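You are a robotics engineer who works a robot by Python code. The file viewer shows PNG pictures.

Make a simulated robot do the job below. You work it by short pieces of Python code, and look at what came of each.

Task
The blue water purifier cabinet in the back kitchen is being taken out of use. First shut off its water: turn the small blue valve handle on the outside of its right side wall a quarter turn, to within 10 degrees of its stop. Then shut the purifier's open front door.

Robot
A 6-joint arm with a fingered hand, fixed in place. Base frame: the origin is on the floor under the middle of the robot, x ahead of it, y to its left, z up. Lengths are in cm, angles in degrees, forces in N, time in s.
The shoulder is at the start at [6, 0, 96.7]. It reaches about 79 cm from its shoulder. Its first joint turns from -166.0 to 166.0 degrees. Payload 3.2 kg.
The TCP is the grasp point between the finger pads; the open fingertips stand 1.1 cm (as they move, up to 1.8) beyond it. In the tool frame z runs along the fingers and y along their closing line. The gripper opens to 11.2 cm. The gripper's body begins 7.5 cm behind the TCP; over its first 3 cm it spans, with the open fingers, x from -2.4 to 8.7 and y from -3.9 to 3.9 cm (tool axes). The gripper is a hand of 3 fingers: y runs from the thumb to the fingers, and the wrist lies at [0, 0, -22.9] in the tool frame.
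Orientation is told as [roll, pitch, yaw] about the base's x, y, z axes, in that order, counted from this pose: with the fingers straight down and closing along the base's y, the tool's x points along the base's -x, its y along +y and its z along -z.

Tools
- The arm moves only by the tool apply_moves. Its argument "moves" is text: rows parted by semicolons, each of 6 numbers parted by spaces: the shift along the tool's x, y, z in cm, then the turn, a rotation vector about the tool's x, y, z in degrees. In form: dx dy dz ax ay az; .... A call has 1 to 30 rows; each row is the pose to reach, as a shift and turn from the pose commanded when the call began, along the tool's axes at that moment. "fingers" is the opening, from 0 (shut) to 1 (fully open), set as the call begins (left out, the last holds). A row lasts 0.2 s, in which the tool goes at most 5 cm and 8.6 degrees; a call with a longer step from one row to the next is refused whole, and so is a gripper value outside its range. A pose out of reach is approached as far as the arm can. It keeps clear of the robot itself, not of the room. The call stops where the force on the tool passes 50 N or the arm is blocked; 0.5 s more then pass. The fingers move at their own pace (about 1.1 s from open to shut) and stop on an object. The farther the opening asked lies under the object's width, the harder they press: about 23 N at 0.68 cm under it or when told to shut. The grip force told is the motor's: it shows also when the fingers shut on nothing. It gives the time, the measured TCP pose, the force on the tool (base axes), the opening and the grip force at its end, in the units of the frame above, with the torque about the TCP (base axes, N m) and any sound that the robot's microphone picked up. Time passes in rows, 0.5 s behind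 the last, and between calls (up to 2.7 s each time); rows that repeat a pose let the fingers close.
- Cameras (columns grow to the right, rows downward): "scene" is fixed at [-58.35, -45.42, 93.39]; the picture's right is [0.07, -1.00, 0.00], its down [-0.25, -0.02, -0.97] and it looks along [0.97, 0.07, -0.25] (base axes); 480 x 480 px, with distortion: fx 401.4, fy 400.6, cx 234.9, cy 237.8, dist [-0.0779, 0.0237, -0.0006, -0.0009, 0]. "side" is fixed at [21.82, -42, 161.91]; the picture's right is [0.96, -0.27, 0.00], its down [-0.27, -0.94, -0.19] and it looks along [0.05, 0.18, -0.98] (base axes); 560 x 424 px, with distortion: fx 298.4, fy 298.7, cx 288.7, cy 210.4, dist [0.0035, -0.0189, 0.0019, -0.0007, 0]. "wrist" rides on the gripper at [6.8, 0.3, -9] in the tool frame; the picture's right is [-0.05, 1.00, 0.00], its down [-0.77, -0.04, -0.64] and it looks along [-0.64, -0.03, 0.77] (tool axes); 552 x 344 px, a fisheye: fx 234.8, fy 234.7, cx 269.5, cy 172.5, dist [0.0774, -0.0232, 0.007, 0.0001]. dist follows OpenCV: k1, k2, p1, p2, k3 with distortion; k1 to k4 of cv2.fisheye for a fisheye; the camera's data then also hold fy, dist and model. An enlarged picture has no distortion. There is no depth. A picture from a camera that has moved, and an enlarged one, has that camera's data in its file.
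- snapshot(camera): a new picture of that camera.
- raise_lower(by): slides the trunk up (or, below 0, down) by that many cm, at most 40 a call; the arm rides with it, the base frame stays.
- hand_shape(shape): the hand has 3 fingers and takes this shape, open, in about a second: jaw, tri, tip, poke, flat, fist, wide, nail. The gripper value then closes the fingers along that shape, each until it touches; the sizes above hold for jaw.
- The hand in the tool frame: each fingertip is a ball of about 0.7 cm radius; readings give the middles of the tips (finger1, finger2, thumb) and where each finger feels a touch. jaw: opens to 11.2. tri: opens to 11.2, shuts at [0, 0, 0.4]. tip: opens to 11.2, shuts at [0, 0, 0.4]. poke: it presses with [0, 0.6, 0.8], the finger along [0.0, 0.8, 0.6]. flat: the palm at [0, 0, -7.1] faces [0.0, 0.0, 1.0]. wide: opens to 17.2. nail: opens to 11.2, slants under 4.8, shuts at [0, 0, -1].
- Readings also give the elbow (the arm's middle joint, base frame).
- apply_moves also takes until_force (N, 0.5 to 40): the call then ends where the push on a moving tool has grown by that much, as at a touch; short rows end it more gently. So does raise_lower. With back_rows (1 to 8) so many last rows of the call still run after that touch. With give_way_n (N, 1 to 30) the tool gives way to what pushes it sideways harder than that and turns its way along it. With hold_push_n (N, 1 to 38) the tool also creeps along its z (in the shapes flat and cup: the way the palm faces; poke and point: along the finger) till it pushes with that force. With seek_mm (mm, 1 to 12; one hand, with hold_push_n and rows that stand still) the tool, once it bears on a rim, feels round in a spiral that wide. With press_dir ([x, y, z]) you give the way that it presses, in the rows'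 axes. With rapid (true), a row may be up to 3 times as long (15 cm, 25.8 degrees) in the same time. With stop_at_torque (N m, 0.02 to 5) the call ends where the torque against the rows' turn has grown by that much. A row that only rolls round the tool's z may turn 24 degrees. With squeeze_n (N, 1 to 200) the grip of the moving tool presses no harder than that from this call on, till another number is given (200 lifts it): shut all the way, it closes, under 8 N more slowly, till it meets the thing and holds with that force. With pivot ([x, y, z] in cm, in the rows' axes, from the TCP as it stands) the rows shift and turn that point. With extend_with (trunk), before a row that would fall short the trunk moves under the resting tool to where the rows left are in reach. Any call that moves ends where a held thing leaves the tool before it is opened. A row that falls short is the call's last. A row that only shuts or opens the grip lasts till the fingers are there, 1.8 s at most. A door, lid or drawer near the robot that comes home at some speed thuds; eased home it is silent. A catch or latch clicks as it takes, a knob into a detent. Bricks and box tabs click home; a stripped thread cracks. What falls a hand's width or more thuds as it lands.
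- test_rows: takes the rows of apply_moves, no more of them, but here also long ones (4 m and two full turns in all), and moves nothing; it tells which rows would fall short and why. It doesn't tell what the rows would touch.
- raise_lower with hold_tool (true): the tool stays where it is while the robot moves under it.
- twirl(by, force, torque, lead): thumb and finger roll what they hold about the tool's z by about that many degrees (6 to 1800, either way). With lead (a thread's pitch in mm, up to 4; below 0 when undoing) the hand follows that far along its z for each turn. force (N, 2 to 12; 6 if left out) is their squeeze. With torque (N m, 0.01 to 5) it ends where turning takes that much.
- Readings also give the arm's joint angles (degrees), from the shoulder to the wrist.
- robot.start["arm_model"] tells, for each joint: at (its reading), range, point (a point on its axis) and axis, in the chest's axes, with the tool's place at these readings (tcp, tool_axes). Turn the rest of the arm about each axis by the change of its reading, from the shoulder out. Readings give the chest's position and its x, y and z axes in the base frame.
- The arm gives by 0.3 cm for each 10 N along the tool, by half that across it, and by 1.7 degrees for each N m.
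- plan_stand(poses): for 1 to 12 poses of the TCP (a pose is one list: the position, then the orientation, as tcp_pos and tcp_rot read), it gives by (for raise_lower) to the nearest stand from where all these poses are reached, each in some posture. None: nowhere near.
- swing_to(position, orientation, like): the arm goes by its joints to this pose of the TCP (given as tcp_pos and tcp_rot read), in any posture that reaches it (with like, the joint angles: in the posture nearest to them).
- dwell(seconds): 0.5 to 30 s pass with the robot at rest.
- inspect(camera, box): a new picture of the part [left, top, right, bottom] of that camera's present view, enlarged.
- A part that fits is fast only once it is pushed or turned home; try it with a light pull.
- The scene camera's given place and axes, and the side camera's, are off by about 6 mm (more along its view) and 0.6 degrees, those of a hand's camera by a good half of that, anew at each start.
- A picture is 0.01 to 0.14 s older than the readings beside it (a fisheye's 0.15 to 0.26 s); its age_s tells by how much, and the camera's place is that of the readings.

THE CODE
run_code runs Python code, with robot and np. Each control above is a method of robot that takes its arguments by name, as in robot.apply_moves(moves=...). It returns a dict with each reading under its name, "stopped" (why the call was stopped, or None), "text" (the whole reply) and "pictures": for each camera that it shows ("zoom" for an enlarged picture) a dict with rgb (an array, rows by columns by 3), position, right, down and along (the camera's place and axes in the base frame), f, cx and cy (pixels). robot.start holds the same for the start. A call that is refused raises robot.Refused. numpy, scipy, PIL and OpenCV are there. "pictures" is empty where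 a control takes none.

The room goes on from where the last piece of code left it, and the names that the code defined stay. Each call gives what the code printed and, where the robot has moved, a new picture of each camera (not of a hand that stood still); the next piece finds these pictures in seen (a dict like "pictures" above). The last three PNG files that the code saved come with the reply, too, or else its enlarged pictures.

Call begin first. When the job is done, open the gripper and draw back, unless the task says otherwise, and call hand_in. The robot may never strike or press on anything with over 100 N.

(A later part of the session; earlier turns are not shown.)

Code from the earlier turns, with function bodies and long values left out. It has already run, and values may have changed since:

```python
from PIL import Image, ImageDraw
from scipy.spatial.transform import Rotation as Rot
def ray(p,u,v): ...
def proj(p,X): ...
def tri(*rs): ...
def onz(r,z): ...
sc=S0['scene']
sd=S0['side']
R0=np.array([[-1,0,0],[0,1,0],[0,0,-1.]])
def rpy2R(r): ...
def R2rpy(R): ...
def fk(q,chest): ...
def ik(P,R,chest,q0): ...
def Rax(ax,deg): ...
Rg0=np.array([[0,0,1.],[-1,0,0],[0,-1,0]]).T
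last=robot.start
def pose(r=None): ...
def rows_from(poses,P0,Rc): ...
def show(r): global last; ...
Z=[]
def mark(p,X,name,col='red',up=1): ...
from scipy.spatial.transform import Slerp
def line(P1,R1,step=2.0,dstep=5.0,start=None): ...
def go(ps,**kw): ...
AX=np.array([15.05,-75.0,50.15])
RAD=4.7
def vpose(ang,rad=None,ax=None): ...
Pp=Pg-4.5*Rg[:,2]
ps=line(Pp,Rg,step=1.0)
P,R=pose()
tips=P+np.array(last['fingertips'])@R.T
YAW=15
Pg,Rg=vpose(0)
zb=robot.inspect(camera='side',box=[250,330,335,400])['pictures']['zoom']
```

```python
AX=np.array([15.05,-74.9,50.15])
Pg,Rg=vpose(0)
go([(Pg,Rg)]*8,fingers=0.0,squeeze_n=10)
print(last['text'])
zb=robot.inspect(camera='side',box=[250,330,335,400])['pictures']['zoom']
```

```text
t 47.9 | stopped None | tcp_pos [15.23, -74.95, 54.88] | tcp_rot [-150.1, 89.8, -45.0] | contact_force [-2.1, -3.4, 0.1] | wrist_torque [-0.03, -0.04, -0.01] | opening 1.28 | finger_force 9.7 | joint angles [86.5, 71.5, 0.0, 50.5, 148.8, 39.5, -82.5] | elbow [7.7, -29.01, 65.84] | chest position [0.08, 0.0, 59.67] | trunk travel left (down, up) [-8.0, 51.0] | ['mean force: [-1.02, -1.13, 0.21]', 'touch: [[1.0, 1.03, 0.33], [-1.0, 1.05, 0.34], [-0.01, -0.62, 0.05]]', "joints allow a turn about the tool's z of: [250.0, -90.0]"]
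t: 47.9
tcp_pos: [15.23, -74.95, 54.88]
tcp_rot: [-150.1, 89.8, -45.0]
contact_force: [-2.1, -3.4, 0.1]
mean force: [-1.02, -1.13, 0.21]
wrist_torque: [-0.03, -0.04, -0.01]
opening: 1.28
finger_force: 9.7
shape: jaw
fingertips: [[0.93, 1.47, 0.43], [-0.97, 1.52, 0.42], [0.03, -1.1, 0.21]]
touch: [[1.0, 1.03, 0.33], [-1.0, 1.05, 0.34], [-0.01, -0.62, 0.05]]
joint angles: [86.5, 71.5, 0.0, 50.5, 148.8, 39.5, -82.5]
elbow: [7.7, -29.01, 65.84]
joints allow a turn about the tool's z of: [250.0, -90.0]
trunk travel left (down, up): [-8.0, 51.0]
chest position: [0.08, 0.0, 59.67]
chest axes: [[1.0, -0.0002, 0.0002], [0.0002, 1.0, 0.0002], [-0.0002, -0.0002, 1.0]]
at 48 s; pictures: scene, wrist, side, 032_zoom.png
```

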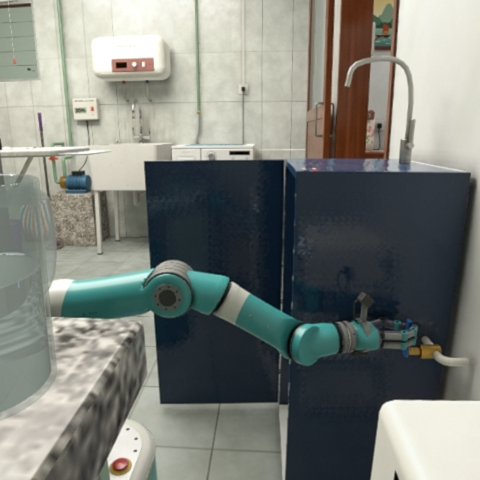

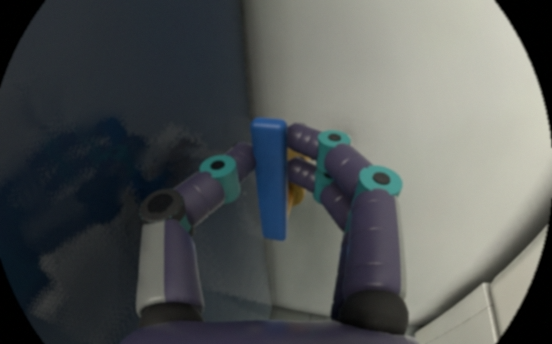

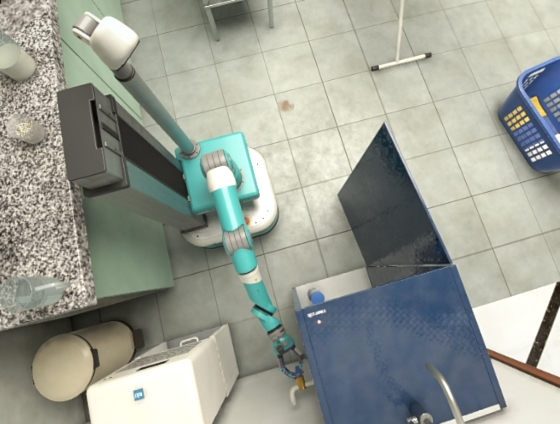

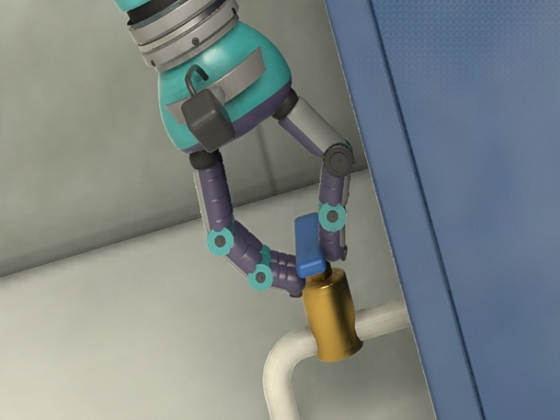

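```python
Pc0,Rc0=pose()
Rc0=Rax([0,0,1],YAW)@Rg0
off=Pc0-AX
def tp(ang):
    Ry=Rax([0,-1,0],ang)
    return AX+Ry@off, Rax([0,0,1],YAW)@Ry@Rg0
cur=0
def turn(to,step=2.5,**kw):
    global cur
    n=int(np.ceil(abs(to-cur)/step))
    ps=[tp(a) for a in np.linspace(cur,to,n+1)[1:]]
    r=show(robot.apply_moves(moves=rows_from(ps,*tp(cur)),**kw))
    P,R=pose();d=P-AX
    a=np.degrees(np.arctan2(-d[0],d[2])-np.arctan2(-off[0],off[2]))
    F=np.array(r['contact_force']);Ry=Rax([0,-1,0],a)
    Tq=np.array(r['wrist_torque'])+np.cross(d/100,F)
    print('angle by TCP %.1f'%a,'radius %.2f'%np.hypot(d[0],d[2]),'F in lever frame',Ry.T@F,'torque about stem %.2f'%Tq[1],r['fingertips'])
    cur=to if not r['stopped'] else a
    return r
turn(20,until_force=18)
za=robot.inspect(camera='scene',box=[350,290,450,390])['pictures']['zoom']
```

```text
t 50.0 | stopped None | tcp_pos [13.41, -74.91, 54.69] | tcp_rot [-90.6, 70.1, 14.4] | contact_force [-0.1, -4.9, 1.8] | wrist_torque [0.03, 0.05, -0.01] | opening 1.15 | finger_force 10.3 | joint angles [88.2, 71.4, 0.0, 51.4, 146.3, 40.9, -61.5] | elbow [6.85, -29.07, 65.78] | chest position [0.08, 0.0, 59.67] | trunk travel left (down, up) [-8.0, 51.0] | ['touch: [[0.91, 0.89, 0.31], [-1.03, 1.06, 0.47], [0.0, -0.68, 0.22]]', "joints allow a turn about the tool's z of: [230.0, -110.0]"]
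angle by TCP 22.0 radius 4.83 F in lever frame [ 0.58 -4.9   1.71] torque about stem 0.07 [[0.98, 1.4, 0.37], [-1.01, 1.48, 0.48], [-0.07, -1.21, 0.23]]
at 50 s; pictures: scene, wrist, side, 035_zoom.png
```

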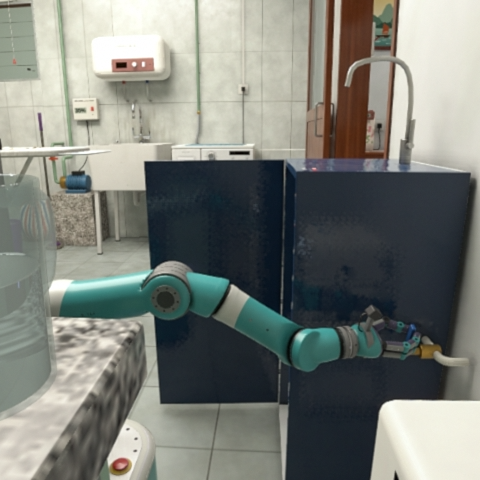

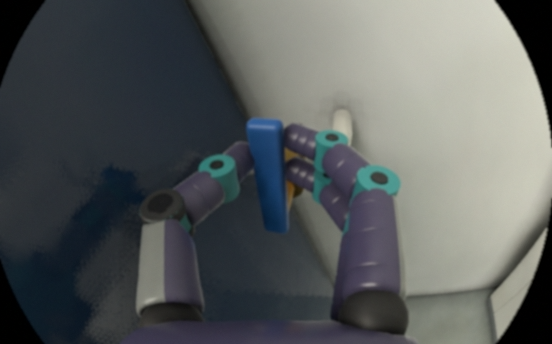

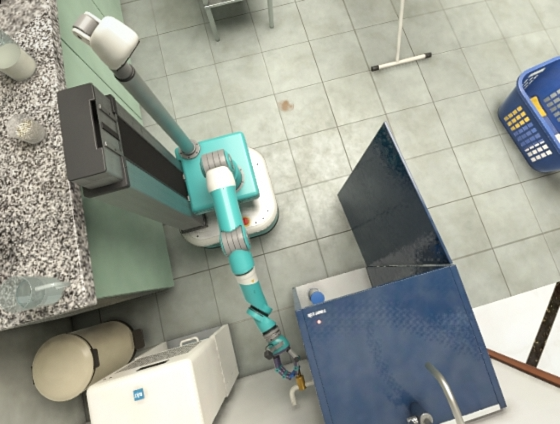

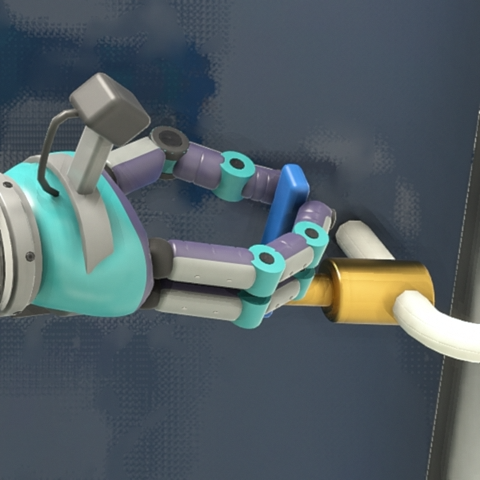

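```python
r=turn(55,until_force=12)
if not r['stopped']: r=turn(80,until_force=10)
za=robot.inspect(camera='scene',box=[350,290,450,390])['pictures']['zoom']
zb=robot.inspect(camera='side',box=[250,330,335,400])['pictures']['zoom']
```

```text
t 53.2 | stopped None | tcp_pos [11.26, -74.91, 52.98] | tcp_rot [-90.3, 35.3, 14.4] | contact_force [-1.3, -2.7, 3.2] | wrist_torque [-0.02, 0.01, -0.02] | opening 1.11 | finger_force 9.8 | joint angles [90.6, 73.4, 0.0, 50.9, 143.3, 43.5, -25.8] | elbow [5.77, -29.32, 65.0] | chest position [0.08, 0.01, 59.67] | trunk travel left (down, up) [-8.0, 51.0] | ['touch: [[1.01, 0.97, 0.39], [-0.98, 1.01, 0.47], [-0.02, -0.71, 0.26]]', "joints allow a turn about the tool's z of: [190.0, -140.0]"]
angle by TCP 55.4 radius 4.73 F in lever frame [ 1.9  -2.7   2.89] torque about stem 0.09 [[0.94, 1.33, 0.53], [-1.02, 1.35, 0.57], [-0.07, -1.21, 0.23]]
t 55.7 | stopped None | tcp_pos [10.32, -75.09, 51.37] | tcp_rot [-90.5, 10.0, 15.0] | contact_force [-2.4, -1.3, 1.2] | wrist_torque [-0.01, 0.03, -0.01] | opening 1.14 | finger_force 9.8 | joint angles [91.7, 76.4, 0.0, 48.7, 141.0, 45.1, 0.3] | elbow [5.1, -29.37, 63.34] | chest position [0.08, 0.01, 59.67] | trunk travel left (down, up) [-8.0, 51.0] | ['touch: [[0.85, 0.89, 0.4], [-1.03, 1.06, 0.55], [-0.02, -0.68, 0.35]]', "joints allow a turn about the tool's z of: [170.0, -170.0]"]
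angle by TCP 77.7 radius 4.88 F in lever frame [ 0.66 -1.3   2.6 ] torque about stem 0.06 [[0.94, 1.33, 0.53], [-1.02, 1.48, 0.52], [-0.07, -1.21, 0.23]]
at 56 s; pictures: scene, wrist, side, 039_zoom.png, 040_zoom.png
```

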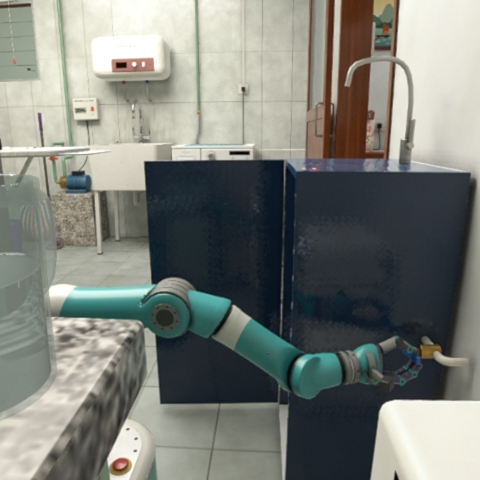

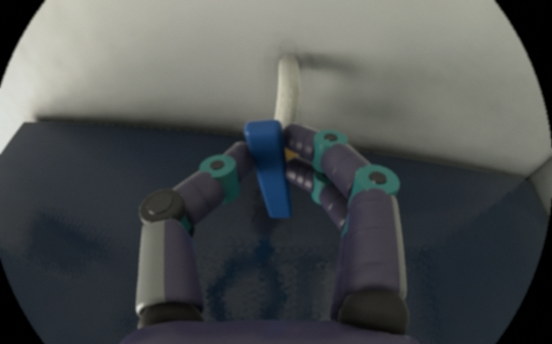

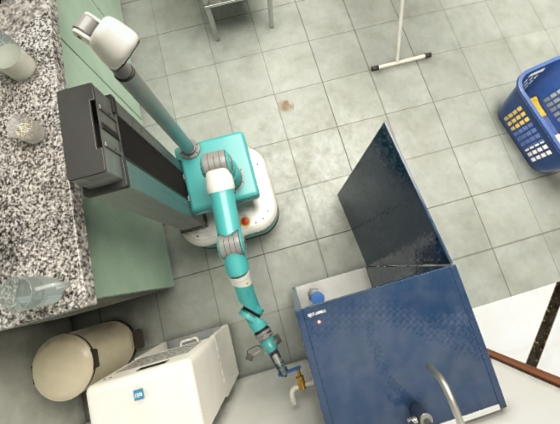

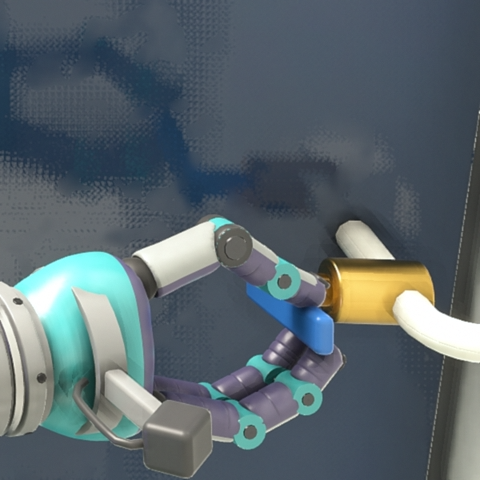

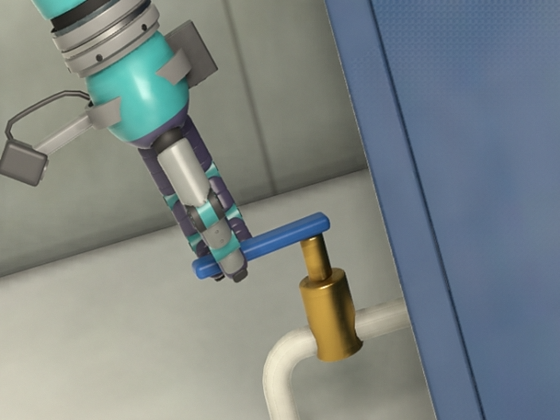

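```python
for to in (86,90,93,96,99):
    r=turn(to,step=1.0,until_force=6)
    F=np.array(r['contact_force'])
    if r['stopped'] or F[2]>6: break
za=robot.inspect(camera='scene',box=[350,290,450,390])['pictures']['zoom']
```

```text
t 57.3 | stopped None | tcp_pos [10.21, -74.97, 50.74] | tcp_rot [-90.5, 4.0, 14.6] | contact_force [-1.7, -0.6, 1.6] | wrist_torque [-0.02, 0.01, -0.04] | opening 1.15 | finger_force 10.0 | joint angles [91.7, 77.3, 0.0, 48.1, 141.6, 45.3, 5.6] | elbow [5.09, -29.72, 62.68] | chest position [0.08, 0.01, 59.67] | trunk travel left (down, up) [-8.0, 51.0] | ['touch: [[0.81, 0.86, 0.37], [-0.96, 0.97, 0.53], [-0.08, -0.71, 0.27]]', "joints allow a turn about the tool's z of: [160.0, -170.0]"]
angle by TCP 85.2 radius 4.88 F in lever frame [ 1.45 -0.6   1.83] torque about stem 0.08 [[0.94, 1.33, 0.53], [-0.95, 1.39, 0.51], [-0.07, -1.21, 0.23]]
t 58.8 | stopped None | tcp_pos [10.18, -74.81, 50.28] | tcp_rot [-90.3, -0.1, 14.6] | contact_force [-3.8, -0.8, 1.6] | wrist_torque [-0.04, 0.03, -0.04] | opening 1.15 | finger_force 10.1 | joint angles [91.7, 77.8, 0.0, 47.9, 141.5, 45.4, 9.7] | elbow [5.33, -29.73, 62.86] | chest position [0.07, 0.01, 59.67] | trunk travel left (down, up) [-8.0, 51.0] | ['touch: [[0.88, 0.92, 0.45], [-1.03, 1.03, 0.47], [-0.04, -0.66, 0.29]]', "joints allow a turn about the tool's z of: [160.0, -180.0]"]
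angle by TCP 90.7 radius 4.87 F in lever frame [ 1.64 -0.8   3.78] torque about stem 0.10 [[0.94, 1.33, 0.53], [-0.95, 1.39, 0.51], [-0.07, -1.21, 0.23]]
t 59.9 | stopped None | tcp_pos [10.22, -74.92, 50.11] | tcp_rot [-90.1, -2.9, 14.5] | contact_force [-4.2, -0.9, 2.6] | wrist_torque [0.0, 0.03, -0.02] | opening 1.15 | finger_force 10.0 | joint angles [91.6, 77.9, 0.0, 47.8, 142.0, 45.3, 12.1] | elbow [5.07, -29.55, 62.68] | chest position [0.07, 0.01, 59.67] | trunk travel left (down, up) [-8.0, 51.0] | ['touch: [[0.95, 0.87, 0.48], [-0.95, 1.06, 0.52], [-0.04, -0.75, 0.38]]', "joints allow a turn about the tool's z of: [160.0, -180.0]"]
angle by TCP 92.7 radius 4.83 F in lever frame [ 2.79 -0.9   4.08] torque about stem 0.16 [[0.94, 1.33, 0.53], [-0.95, 1.39, 0.51], [-0.07, -1.21, 0.23]]
t 60.7 | stopped None | tcp_pos [10.24, -74.87, 50.06] | tcp_rot [-90.3, -5.6, 14.6] | contact_force [-4.7, -2.0, 3.9] | wrist_torque [-0.04, 0.03, -0.1] | opening 1.17 | finger_force 9.7 | joint angles [91.7, 78.0, 0.0, 48.0, 141.8, 45.7, 14.7] | elbow [5.12, -29.69, 62.32] | chest position [0.07, 0.02, 59.67] | trunk travel left (down, up) [-8.0, 51.0] | ['touch: [[0.85, 0.77, 0.46], [-1.01, 0.98, 0.45], [0.05, -0.68, 0.28]]', "joints allow a turn about the tool's z of: [150.0, -180.0]"]
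angle by TCP 93.3 radius 4.81 F in lever frame [ 4.16 -2.    4.47] torque about stem 0.22 [[0.94, 1.33, 0.53], [-0.95, 1.39, 0.51], [-0.07, -1.21, 0.23]]
t 61.6 | stopped None | tcp_pos [10.16, -74.85, 49.94] | tcp_rot [-90.5, -8.8, 14.9] | contact_force [-3.2, 0.7, 5.7] | wrist_torque [-0.08, 0.06, 0.0] | opening 1.23 | finger_force 10.0 | joint angles [91.7, 78.5, 0.0, 47.5, 141.7, 45.9, 18.0] | elbow [5.16, -29.46, 62.42] | chest position [0.08, 0.04, 59.68] | trunk travel left (down, up) [-8.0, 51.0] | ['touch: [[0.91, 0.64, 0.37], [-0.96, 0.88, 0.38], [0.14, -0.94, 0.29]]', "joints allow a turn about the tool's z of: [150.0, -190.0]"]
angle by TCP 94.6 radius 4.89 F in lever frame [5.94 0.7  2.73] torque about stem 0.35 [[1.02, 1.12, 0.41], [-0.99, 1.42, 0.41], [-0.04, -1.34, 0.43]]
at 62 s; pictures: scene, wrist, side, 047_zoom.png
```

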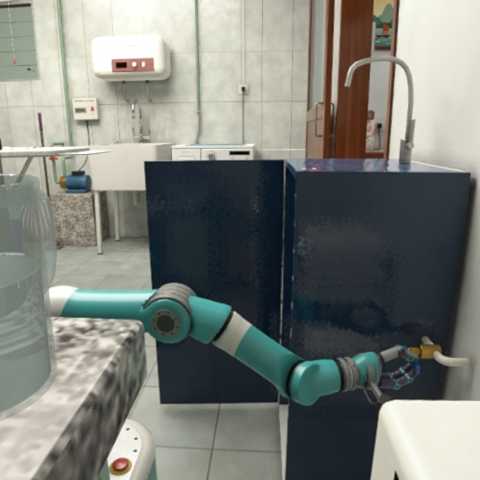

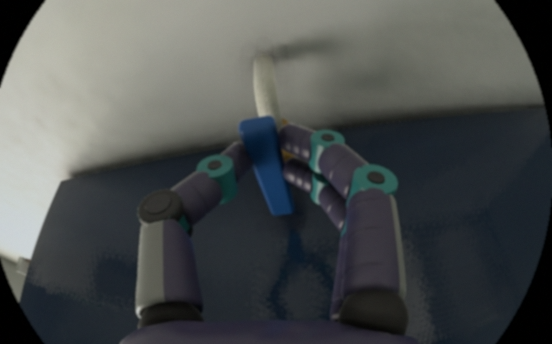

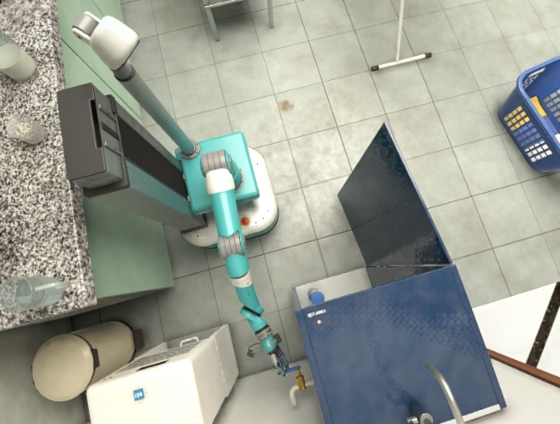

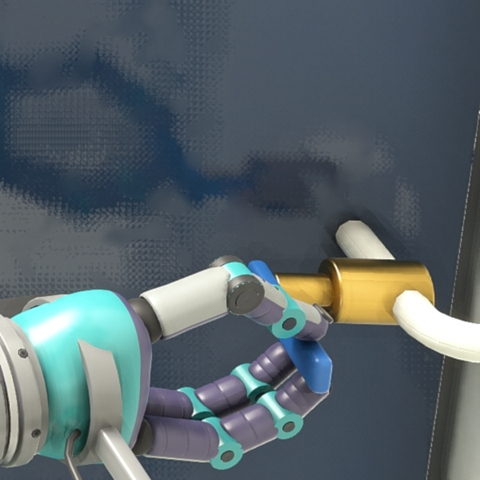

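```python
show(robot.apply_moves(moves='0 0 0 0 0 0; 0 0 0 0 0 0; 0 0 0 0 0 0',fingers=0.4))
print(last['fingertips'])
show(robot.apply_moves(moves='; '.join('0 0 %.1f 0 0 0'%(-d) for d in np.arange(1,8.1,1)),until_force=5))
za=robot.inspect(camera='scene',box=[350,290,450,390])['pictures']['zoom']
zb=robot.inspect(camera='side',box=[250,330,335,400])['pictures']['zoom']
zc=robot.inspect(camera='wrist',box=[200,50,340,180])['pictures']['zoom']
```

```text
t 64.2 | stopped None | tcp_pos [10.1, -74.77, 49.98] | tcp_rot [-90.5, -8.8, 14.9] | contact_force [-0.4, -0.3, 0.5] | wrist_torque [0.0, -0.01, -0.02] | opening 4.47 | finger_force 0.0 | joint angles [91.7, 78.2, 0.0, 47.8, 141.6, 46.1, 18.0] | elbow [5.25, -29.4, 62.49] | chest position [0.09, 0.0, 59.67] | trunk travel left (down, up) [-8.0, 51.0] | ['mean force: [-0.2, -0.34, 0.6]', "joints allow a turn about the tool's z of: [150.0, -190.0]"]
[[1.02, 2.89, 0.4], [-1.0, 2.85, 0.49], [0.01, -3.03, 0.27]]
t 67.8 | stopped None | tcp_pos [8.34, -67.27, 49.6] | tcp_rot [-90.1, -9.0, 14.7] | contact_force [0.4, 0.6, 0.5] | wrist_torque [0.0, 0.0, -0.01] | opening 4.48 | finger_force 0.0 | joint angles [94.4, 63.9, 0.0, 83.2, 138.5, 69.5, 1.9] | elbow [3.3, -28.19, 69.8] | chest position [0.09, 0.01, 59.67] | trunk travel left (down, up) [-8.0, 51.0] | ["joints allow a turn about the tool's z of: [170.0, -170.0]"]
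at 68 s; pictures: scene, wrist, side, 051_zoom.png, 052_zoom.png, 053_zoom.png
```

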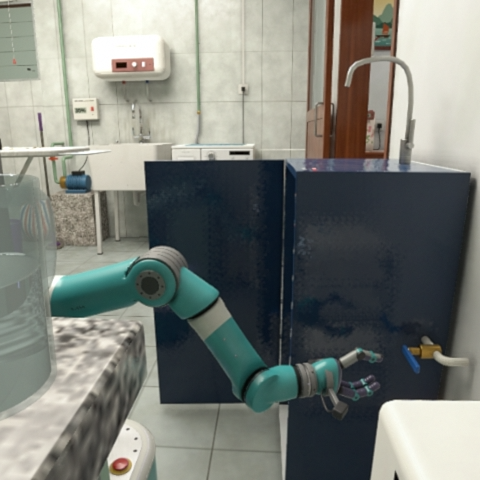

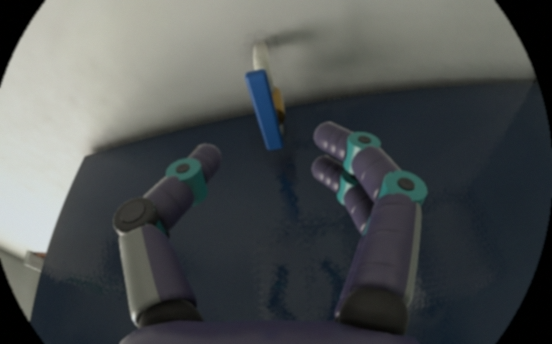

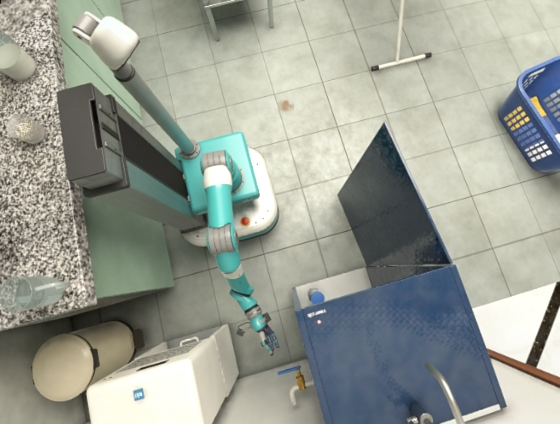

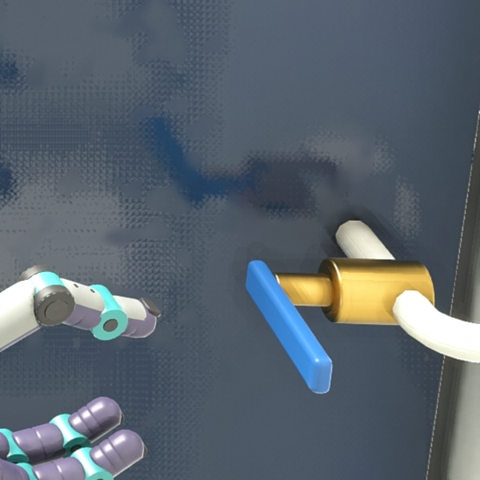

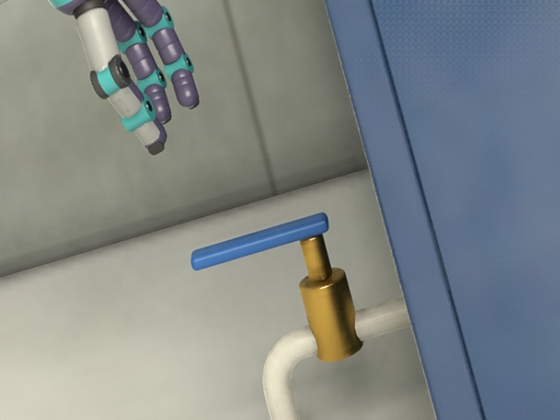

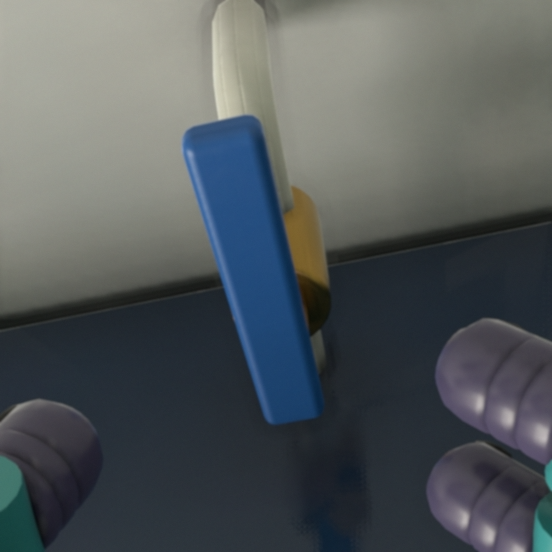

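```python
def ony(r,y):
    o,d=r;return o+d*(y-o[1])/d[1]
a1=ony(ray(zc,222,140),-74.6);a2=ony(ray(zc,294,420),-74.6);print(a1,a2,'angle from upright',np.degrees(np.arctan2(-(a1-a2)[0],(a1-a2)[2])))
b1=tri(ray(za,320,374),ray(zb,194,262))[0];b2=tri(ray(za,256,277),ray(zb,326,222))[0];print(b1,b2,np.degrees(np.arctan2(-(b1-b2)[0],(b1-b2)[2])))
Rv=Rax([0,0,1],13)@Rg0
P,R=pose()
ps=line([7,-61,52],R,step=2)
ps+=line([8,-60,60],Rv,step=2,dstep=6,start=ps[-1])
print(len(ps),robot.test_rows(moves=rows_from(ps,P,R))['text'])
r=go(ps)
if not r['stopped']:
    show(robot.raise_lower(by=22))
```

```text
[  8.   -74.6   50.11] [ 15.98 -74.6   50.19] angle from upright 90.53484255587951
[  8.82 -74.89  51.02] [ 16.63 -74.97  50.84] 88.67509309258216
21 every row is in reach
fingertips at the last pose, as now bent (base frame): [[5.2, -60.9, 60.9], [5.2, -61.0, 58.9], [10.9, -59.5, 59.9]]
t 72.4 | stopped None | tcp_pos [7.95, -60.05, 59.91] | tcp_rot [-67.4, 89.7, 35.8] | contact_force [-1.4, -0.5, 0.0] | wrist_torque [0.04, 0.0, -0.02] | opening 4.48 | finger_force 0.0 | joint angles [94.9, 39.1, 0.0, 109.5, 139.5, 70.7, -98.6] | elbow [4.15, -21.48, 80.51] | chest position [0.08, 0.01, 59.67] | trunk travel left (down, up) [-8.0, 51.0] | ["joints allow a turn about the tool's z of: [270.0, -70.0]"]
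t 75.6 | stopped None | tcp_pos [7.9, -59.84, 81.86] | tcp_rot [23.7, 89.8, 126.9] | contact_force [-0.7, -0.6, -0.7] | wrist_torque [0.01, -0.03, 0.0] | opening 4.48 | finger_force 0.1 | joint angles [94.9, 39.1, 0.0, 109.6, 139.5, 70.9, -99.0] | elbow [4.17, -21.06, 102.52] | chest position [0.04, -0.04, 81.6] | trunk travel left (down, up) [-30.0, 29.0] | []
at 76 s; pictures: scene, wrist, side
```

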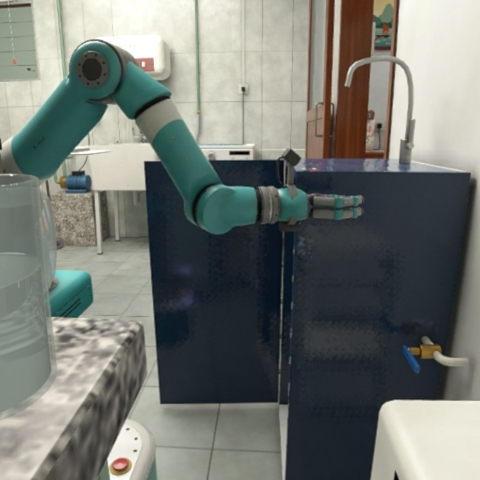

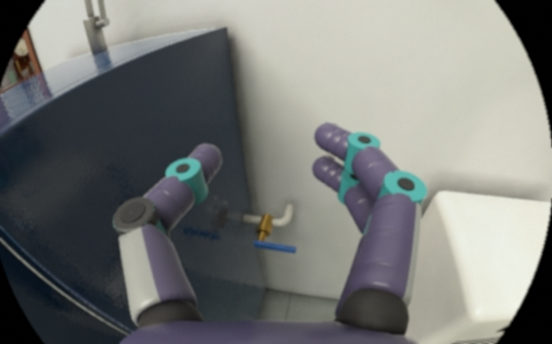

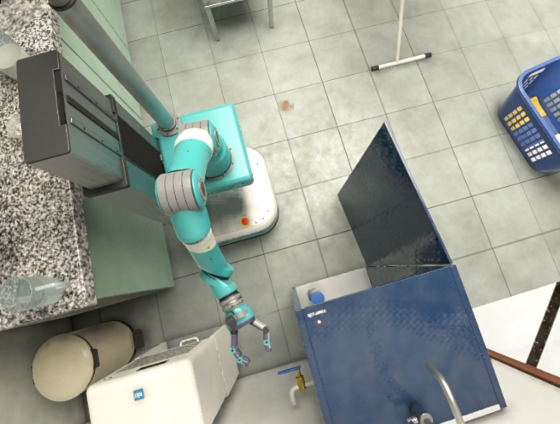

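```python
show(robot.raise_lower(by=24))
ch=np.array(last['chest position']);qa=np.array(last['joint angles'])
Rl=Rax([0,0,1],-90)@R0
print(Rl)
qb,e=ik(np.array([36,-30,97.]),Rl,ch,[45,28,0,96,-17,64,-60]);print(qb,e)
for s in np.linspace(0,1,11):
    p,R,pts=fk(qa+(qb-qa)*s,ch);print(round(s,1),p,R[:,2],R[:,0],'wrist',pts[5])
```

```text
t 79.0 | stopped None | tcp_pos [8.0, -60.05, 105.84] | tcp_rot [15.0, 89.8, 118.1] | contact_force [0.4, 0.4, 0.4] | wrist_torque [0.0, 0.02, 0.01] | opening 4.48 | finger_force 0.0 | joint angles [94.9, 39.1, 0.0, 109.5, 139.5, 70.7, -98.8] | elbow [4.15, -20.85, 126.37] | chest position [-0.07, 0.02, 105.64] | trunk travel left (down, up) [-54.0, 5.0] | []
[[-0.  1.  0.]
 [ 1.  0.  0.]
 [ 0.  0. -1.]]
[ 44.96  30.51   0.    88.11 -20.04  72.23 -65.  ] 1.9419817404219228e-14
0.0 [  7.93 -59.9  105.86] [ 0.23 -0.97 -0.  ] [ 0. -0.  1.] wrist [  2.71 -37.63 105.93]
0.1 [ 17.95 -58.   106.75] [ 0.52 -0.85 -0.02] [0.09 0.04 0.99] wrist [  6.   -38.5  107.14]
0.2 [ 26.64 -53.98 106.72] [ 0.75 -0.65 -0.07] [0.18 0.1  0.98] wrist [  9.41 -39.03 108.39]
0.3 [ 33.41 -48.56 105.81] [ 0.9  -0.41 -0.17] [0.27 0.19 0.94] wrist [ 12.91 -39.2  109.7 ]
0.4 [ 37.96 -42.59 104.19] [ 0.94 -0.16 -0.3 ] [0.34 0.31 0.89] wrist [ 16.44 -39.   111.04]
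0.5 [ 40.32 -36.92 102.1 ] [ 0.89  0.07 -0.45] [0.38 0.45 0.81] wrist [ 19.98 -38.41 112.43]
0.6 [ 40.8  -32.28  99.87] [ 0.76  0.23 -0.61] [0.38 0.6  0.7 ] wrist [ 23.46 -37.45 113.86]
0.7 [ 39.93 -29.19  97.89] [ 0.57  0.3  -0.76] [0.35 0.75 0.56] wrist [ 26.84 -36.11 115.32]
0.8 [ 38.4  -27.87  96.53] [ 0.36  0.29 -0.89] [0.27 0.88 0.39] wrist [ 30.09 -34.41 116.81]
0.9 [ 36.88 -28.26  96.14] [ 0.16  0.18 -0.97] [0.15 0.97 0.2 ] wrist [ 33.16 -32.37 118.33]
1.0 [ 36. -30.  97.] [ 0. -0. -1.] [-0.  1. -0.] wrist [ 36.   -30.   119.87]
at 79 s; pictures: scene, wrist, side
```

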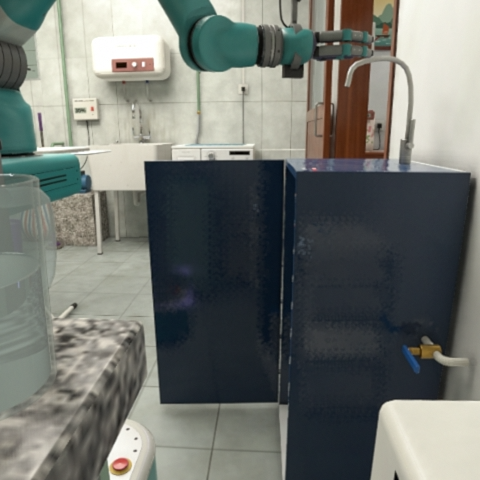

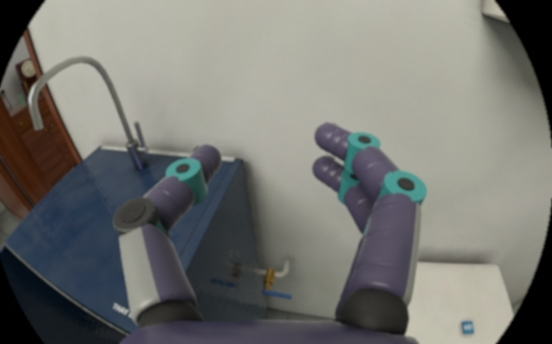

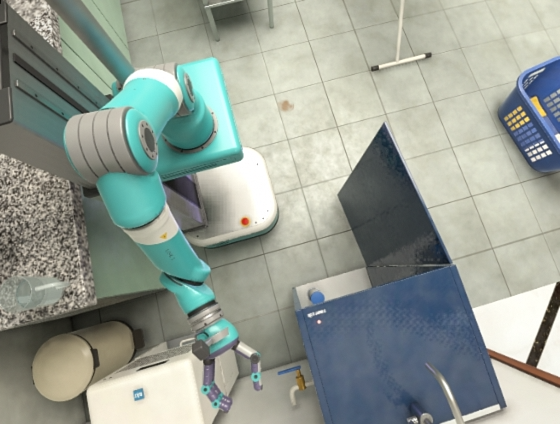

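```python
print('spout',tri(ray(sc,348,85),ray(sd,428,365)))
for part in (np.linspace(0,.5,19)[1:],np.linspace(.5,1,19)[1:]):
    ps=[fk(qa+(qb-qa)*s,ch)[:2] for s in part]
    r=go(ps)
    if r['stopped']: break
Image.fromarray(r['pictures']['wrist']['rgb']).resize((1104,688),Image.LANCZOS).save('w.png')
```

```text
spout (array([ 41.08, -64.71, 104.78]), [0.16, 0.16])
t 83.0 | stopped None | tcp_pos [40.4, -36.85, 102.11] | tcp_rot [40.9, 53.9, -129.2] | contact_force [0.1, 0.6, -0.8] | wrist_torque [-0.01, -0.02, -0.01] | opening 4.48 | finger_force 0.0 | joint angles [69.9, 34.4, 0.0, 99.5, 60.5, 71.3, -82.8] | elbow [12.9, -18.4, 127.86] | chest position [-0.06, 0.01, 105.64] | trunk travel left (down, up) [-54.0, 5.0] | ["joints allow a turn about the tool's z of: [250.0, -90.0]"]
t 87.1 | stopped None | tcp_pos [35.79, -29.83, 97.07] | tcp_rot [-0.2, 0.3, -90.1] | contact_force [0.6, 0.2, -0.4] | wrist_torque [0.02, -0.01, 0.02] | opening 4.48 | finger_force 0.0 | joint angles [45.0, 30.0, 0.0, 88.6, -20.2, 72.7, -65.3] | elbow [18.46, -12.67, 129.49] | chest position [-0.06, 0.02, 105.64] | trunk travel left (down, up) [-54.0, 5.0] | ["joints allow a turn about the tool's z of: [230.0, -100.0]"]
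Traceback (most recent call last):
  File "code19", line 7, in <module>
    Image.fromarray(r['pictures']['wrist']['rgb']).resize((1104,688),Image.LANCZOS).save('w.png')
                    ~~~~~~~~~~~~~^^^^^^^^^
KeyError: 'wrist'
at 87 s; pictures: scene, wrist, side
```

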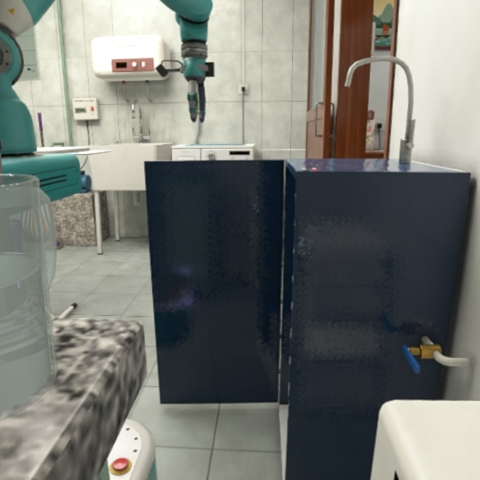

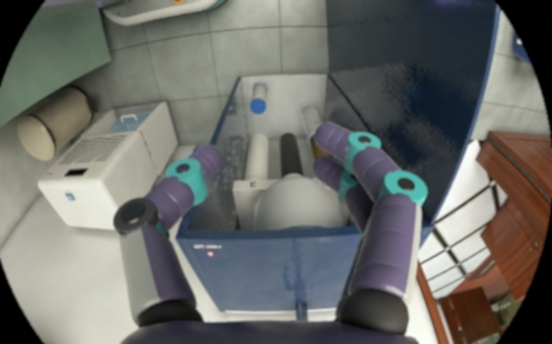

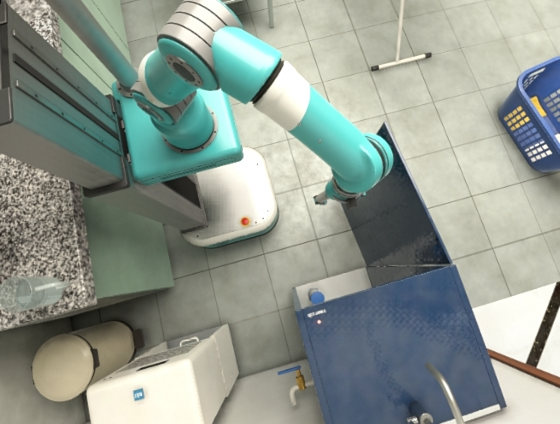

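```python
W1=seen['wrist']
z1=robot.inspect(camera='wrist',box=[200,55,370,240])['pictures']['zoom']
z2=robot.inspect(camera='side',box=[415,235,485,295])['pictures']['zoom']
z3=robot.inspect(camera='scene',box=[260,145,330,215])['pictures']['zoom']
print('cap',tri(ray(W1,258,105),ray(sd,317,297)))
print('floor edge',onz(ray(W1,241,76),2),onz(ray(W1,328,74),2))
```

```text
cap (array([ 30.26, -57.2 ,  24.66]), [0.29, 0.29])
floor edge [ 21.72 -51.97   2.  ] [ 60.55 -52.27   2.  ]
at 87 s; pictures: 064_zoom.png, 065_zoom.png, 066_zoom.png
```

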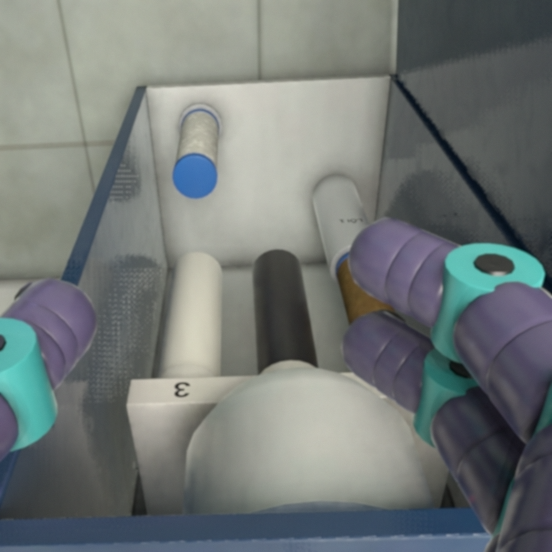

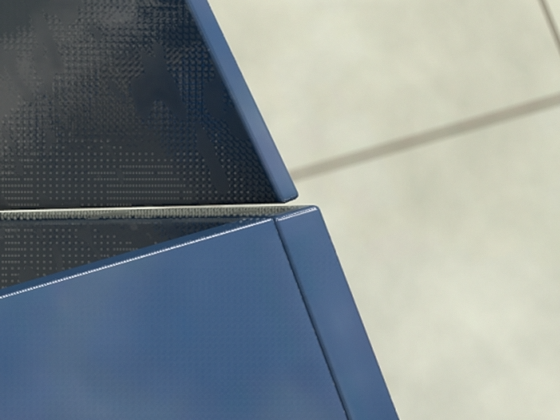

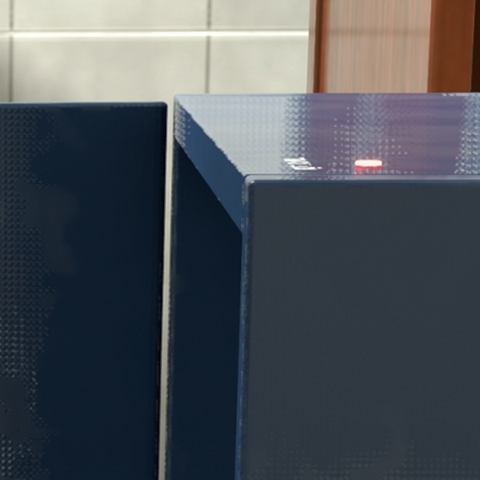

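```python
print('door hinge end',onz(ray(z2,290,199),85.2),'cab corner',onz(ray(z2,317,207),85.5))
print('door top pts',onz(ray(z2,197,0),85.2),onz(ray(sd,385.5,124),85.2))
print('scene heights',ony(ray(z3,166,103),-51.3),ony(ray(z3,175,96),-52),ony(ray(z3,247,177),-52))
print('wrist',onz(ray(W1,497,20),85),onz(ray(W1,478,120),85),onz(ray(W1,432,222),85),onz(ray(W1,178,237),85.4))
H=np.array([60.9,-51.4])
def dpose(phi,offn,r=35.5,z=82.0,tilt=16):
    u=np.array([np.cos(np.radians(phi)),np.sin(np.radians(phi))]);n=np.array([u[1],-u[0]])
    p=H+r*u+offn*n
    rad=p-np.array([6,0]);rad/=np.linalg.norm(rad)
    R=Rax([rad[1],-rad[0],0],tilt)@Rax([0,0,1],90+phi)@R0
    return np.r_[p,z],R
q=qb.copy()
for phi,offn,z in [(95,5,92),(95,5,82),(110,3,82),(130,3,82),(150,3,82),(165,2.5,82),(180,2,82)]:
    P,R=dpose(phi,offn,z=z)
    q,e=ik(P,R,ch,q if phi>95 else [15,60,0,40,-10,60,30]);print(phi,P,R[:,2],R[:,0],q,round(e,2))
```

```text
door hinge end [ 61.9  -52.03  85.2 ] cab corner [ 62.57 -52.52  85.5 ]
door top pts [ 61.29 -44.35  85.2 ] [ 58.42 -11.44  85.2 ]
scene heights [ 63.64 -51.3   85.94] [ 69.82 -52.    85.89] [ 25.88 -52.    86.04]
wrist [ 59.22 -21.32  85.  ] [ 60.95 -33.11  85.  ] [ 62.04 -52.14  85.  ] [ 20.11 -52.5   85.4 ]
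95 [ 62.79 -15.6   92.  ] [ 0.27 -0.07 -0.96] [0.96 0.1  0.26] [ 15.37  57.42   0.    50.32 -17.98  65.98  51.65] 0.0
95 [ 62.79 -15.6   82.  ] [ 0.27 -0.07 -0.96] [0.96 0.1  0.26] [ 15.37  66.4    0.    54.25 -13.27  50.5   56.36] 0.0
110 [ 51.58 -17.01  82.  ] [ 0.26 -0.1  -0.96] [0.91 0.35 0.21] [20.47 47.8   0.   95.8  -5.95 23.59 43.57] 0.0
130 [ 40.38 -22.28  82.  ] [ 0.23 -0.15 -0.96] [0.76 0.65 0.08] [ 32.92  38.8    0.   117.63  -2.22   8.74  14.93] 0.0
150 [ 31.66 -31.05  82.  ] [ 0.18 -0.21 -0.96] [ 0.51  0.86 -0.1 ] [ 50.37  38.1    0.   119.43  -1.99   7.47 -22.12] 0.0
165 [ 27.26 -39.8   82.  ] [ 0.13 -0.24 -0.96] [ 0.27  0.94 -0.2 ] [ 61.82  43.33   0.   106.38  -4.21  16.51 -50.91] 0.0
180 [ 25.4 -49.4  82. ] [ 0.1  -0.26 -0.96] [ 0.01  0.97 -0.26] [ 68.5   54.34   0.    80.87  -8.55  33.37 -76.99] 0.0
at 87 s; pictures: none, as the robot has not moved
```

```python
H=np.array([61.3,-51.6])
def tl(phi): return float(np.interp(phi,[95,110,130,150,165,180],[16,9,0,0,5,10]))
P,R=dpose(94.7,5,z=94,tilt=16)
ps=line(P,R,step=2.5,dstep=5)
print(len(ps),robot.test_rows(moves=rows_from(ps,*pose()))['text'])
r=go(ps,fingers=0.0)
```

```text
18 every row is in reach
fingertips at the last pose, as now bent (base frame): [[64.6, -18.6, 94.1], [62.7, -18.8, 93.5], [63.2, -12.8, 93.4]]
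t 91.3 | stopped None | tcp_pos [63.47, -15.72, 93.78] | tcp_rot [5.8, 14.8, -174.1] | contact_force [1.2, -0.3, 0.5] | wrist_torque [-0.02, 0.01, 0.01] | opening 0.0 | finger_force 10.6 | joint angles [15.3, 58.5, 0.0, 44.0, -20.3, 72.5, 49.6] | elbow [31.87, -7.35, 118.25] | chest position [-0.08, 0.02, 105.64] | trunk travel left (down, up) [-54.0, 5.0] | ["joints allow a turn about the tool's z of: [120.0, -220.0]"]
at 91 s; pictures: scene, wrist, side
```

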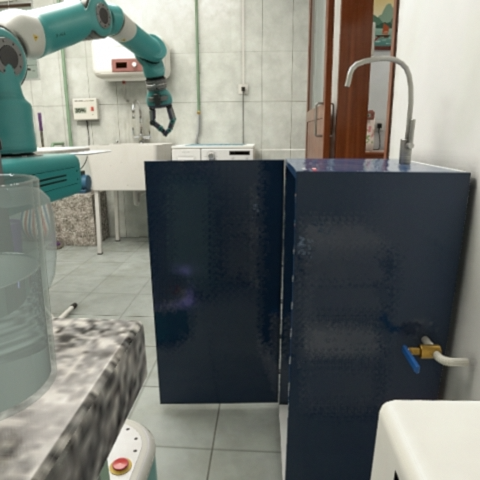

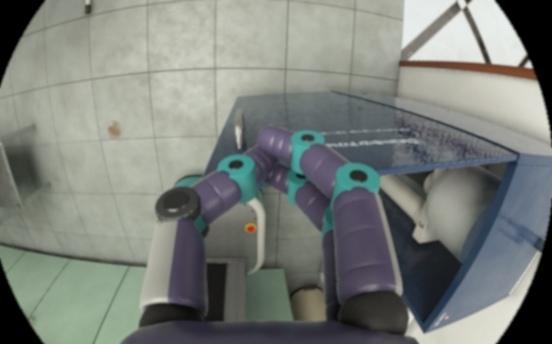

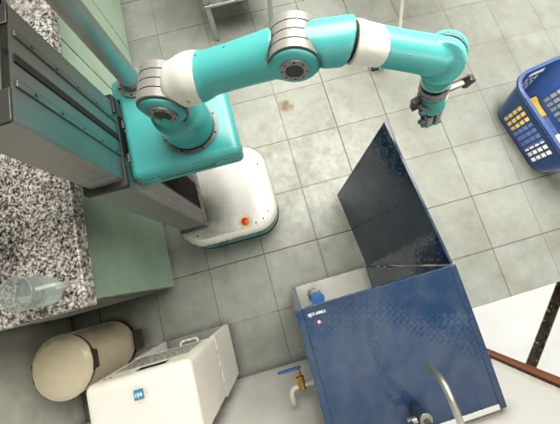

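```python
W2=seen['wrist']
z1=robot.inspect(camera='wrist',box=[190,80,300,180])['pictures']['zoom']
print('top edge',onz(ray(W2,400,174),85),onz(ray(W2,516,155),85))
print('bottom',onz(ray(W2,238,96),2),onz(ray(W2,332,92),2))
for uv in ((240,112),(240,150)):
    o,d=ray(W2,*uv);print('handle at x 59.5, 61.5',o+d*(59.5-o[0])/d[0],o+d*(61.5-o[0])/d[0])
```

```text
top edge [ 58.67 -30.44  85.  ] [ 61.45 -52.71  85.  ]
bottom [ 57.51 -10.57   2.  ] [ 60.68 -51.81   2.  ]
handle at x 59.5, 61.5 [ 59.5  -13.15  55.62] [ 61.5  -13.54  67.62]
handle at x 59.5, 61.5 [ 59.5  -13.91  80.23] [ 61.5  -14.11  86.16]
at 91 s; pictures: 070_zoom.png
```

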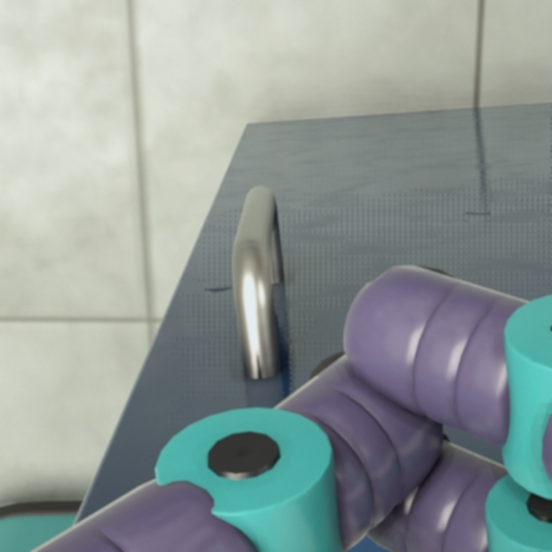

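```python
o,d=ray(z1,262,378);print('handle top',o+d*(58.0-o[0])/d[0])
P,R=dpose(95,4.2,r=34.5,z=82.3,tilt=16)
r=go(line(P,R,step=1.5),until_force=5)
if not r['stopped']:
    ps=[dpose(p,np.interp(p,[95,100,130],[4.2,3,2.3]),r=34.5,z=82.3,tilt=tl(p)) for p in np.arange(96.5,125.1,1.5)]
    r=go(ps,until_force=12)
```

```text
handle top [ 58.   -13.73  75.17]
t 96.3 | stopped None | tcp_pos [62.34, -16.86, 82.58] | tcp_rot [5.9, 15.0, -174.1] | contact_force [1.0, -0.8, -0.7] | wrist_torque [0.04, 0.03, -0.01] | opening 0.0 | finger_force 10.1 | joint angles [16.8, 65.2, 0.0, 55.3, -13.0, 50.7, 54.5] | elbow [33.21, -8.15, 114.84] | chest position [-0.06, 0.02, 105.64] | trunk travel left (down, up) [-54.0, 5.0] | ["joints allow a turn about the tool's z of: [110.0, -220.0]"]
t 104.8 | stopped None | tcp_pos [43.46, -21.83, 82.17] | tcp_rot [2.2, 0.6, -145.4] | contact_force [-1.3, -0.3, 0.5] | wrist_torque [0.0, 0.0, -0.03] | opening 0.0 | finger_force 9.7 | joint angles [30.1, 46.3, 0.0, 95.7, -11.4, 41.6, 15.1] | elbow [26.3, -12.02, 123.43] | chest position [-0.07, 0.02, 105.64] | trunk travel left (down, up) [-54.0, 5.0] | ["joints allow a turn about the tool's z of: [150.0, -180.0]"]
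at 105 s; pictures: scene, wrist, side
```

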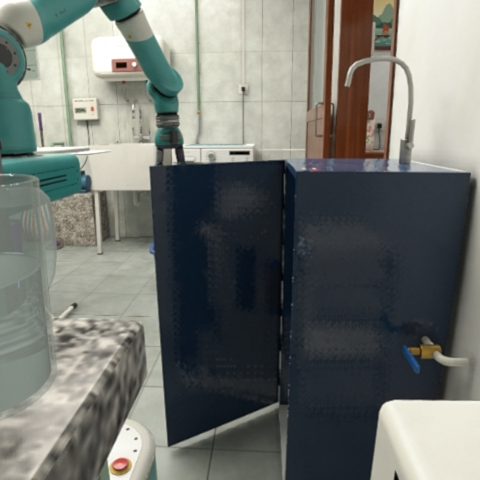

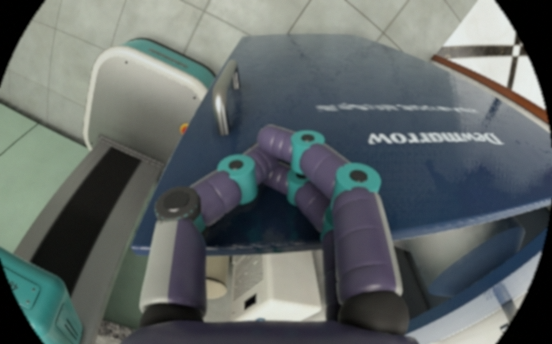

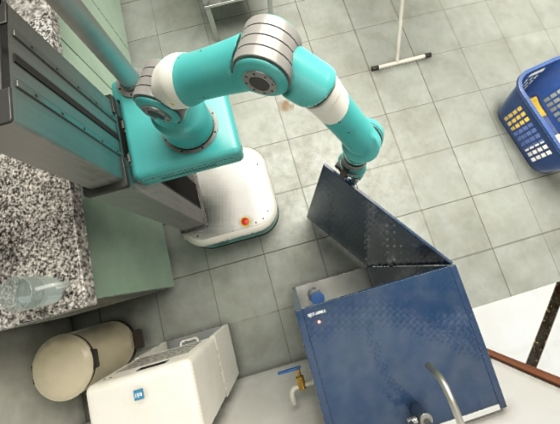

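```python
ps=[dpose(p,2.3,r=34.5,z=82.3,tilt=tl(p)) for p in np.linspace(126.5,172,30)]
r=go(ps,until_force=8)
z2=robot.inspect(camera='side',box=[280,230,470,340])['pictures']['zoom']
```

```text
t 116.6 | stopped None | tcp_pos [27.47, -44.62, 82.15] | tcp_rot [4.2, -5.9, -98.3] | contact_force [0.4, 0.7, -0.4] | wrist_torque [-0.01, 0.0, 0.02] | opening 0.0 | finger_force 9.9 | joint angles [64.4, 53.1, 0.0, 81.1, -11.2, 44.8, -68.2] | elbow [17.06, -23.34, 120.7] | chest position [-0.06, 0.0, 105.64] | trunk travel left (down, up) [-54.0, 5.0] | ["joints allow a turn about the tool's z of: [240.0, -100.0]", 'heard: click']
at 117 s; pictures: scene, wrist, side, 075_zoom.png
```

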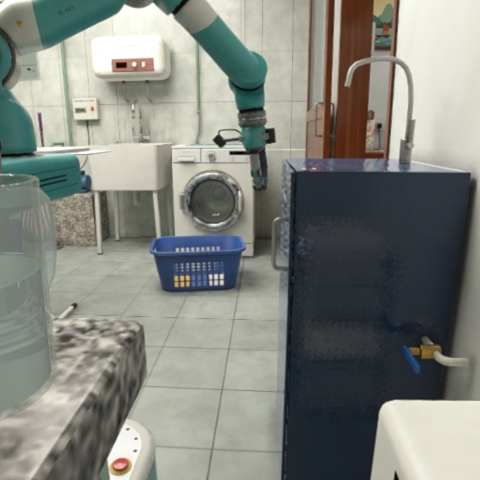

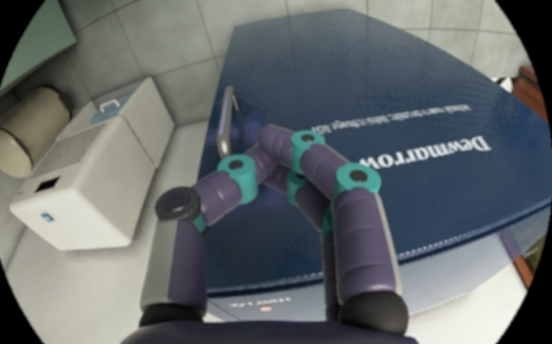

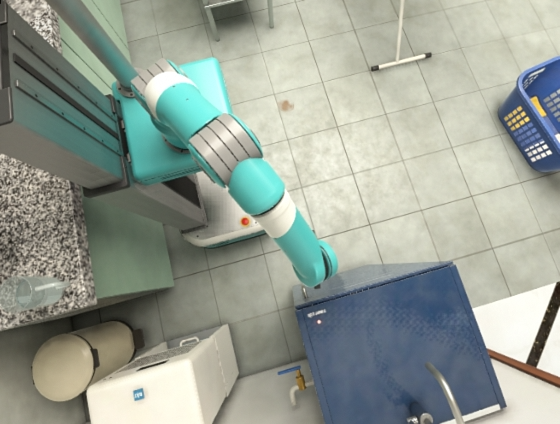

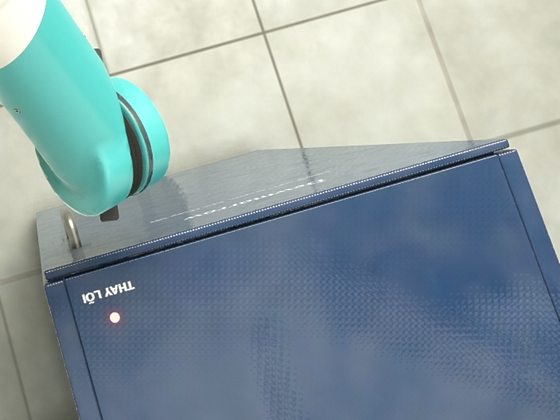

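```python
z1=robot.inspect(camera='side',box=[282,280,342,330])['pictures']['zoom']
z2=robot.inspect(camera='side',box=[410,240,470,290])['pictures']['zoom']
z3=robot.inspect(camera='scene',box=[260,145,330,215])['pictures']['zoom']
```

```text
at 117 s; pictures: 077_zoom.png, 078_zoom.png, 079_zoom.png
```

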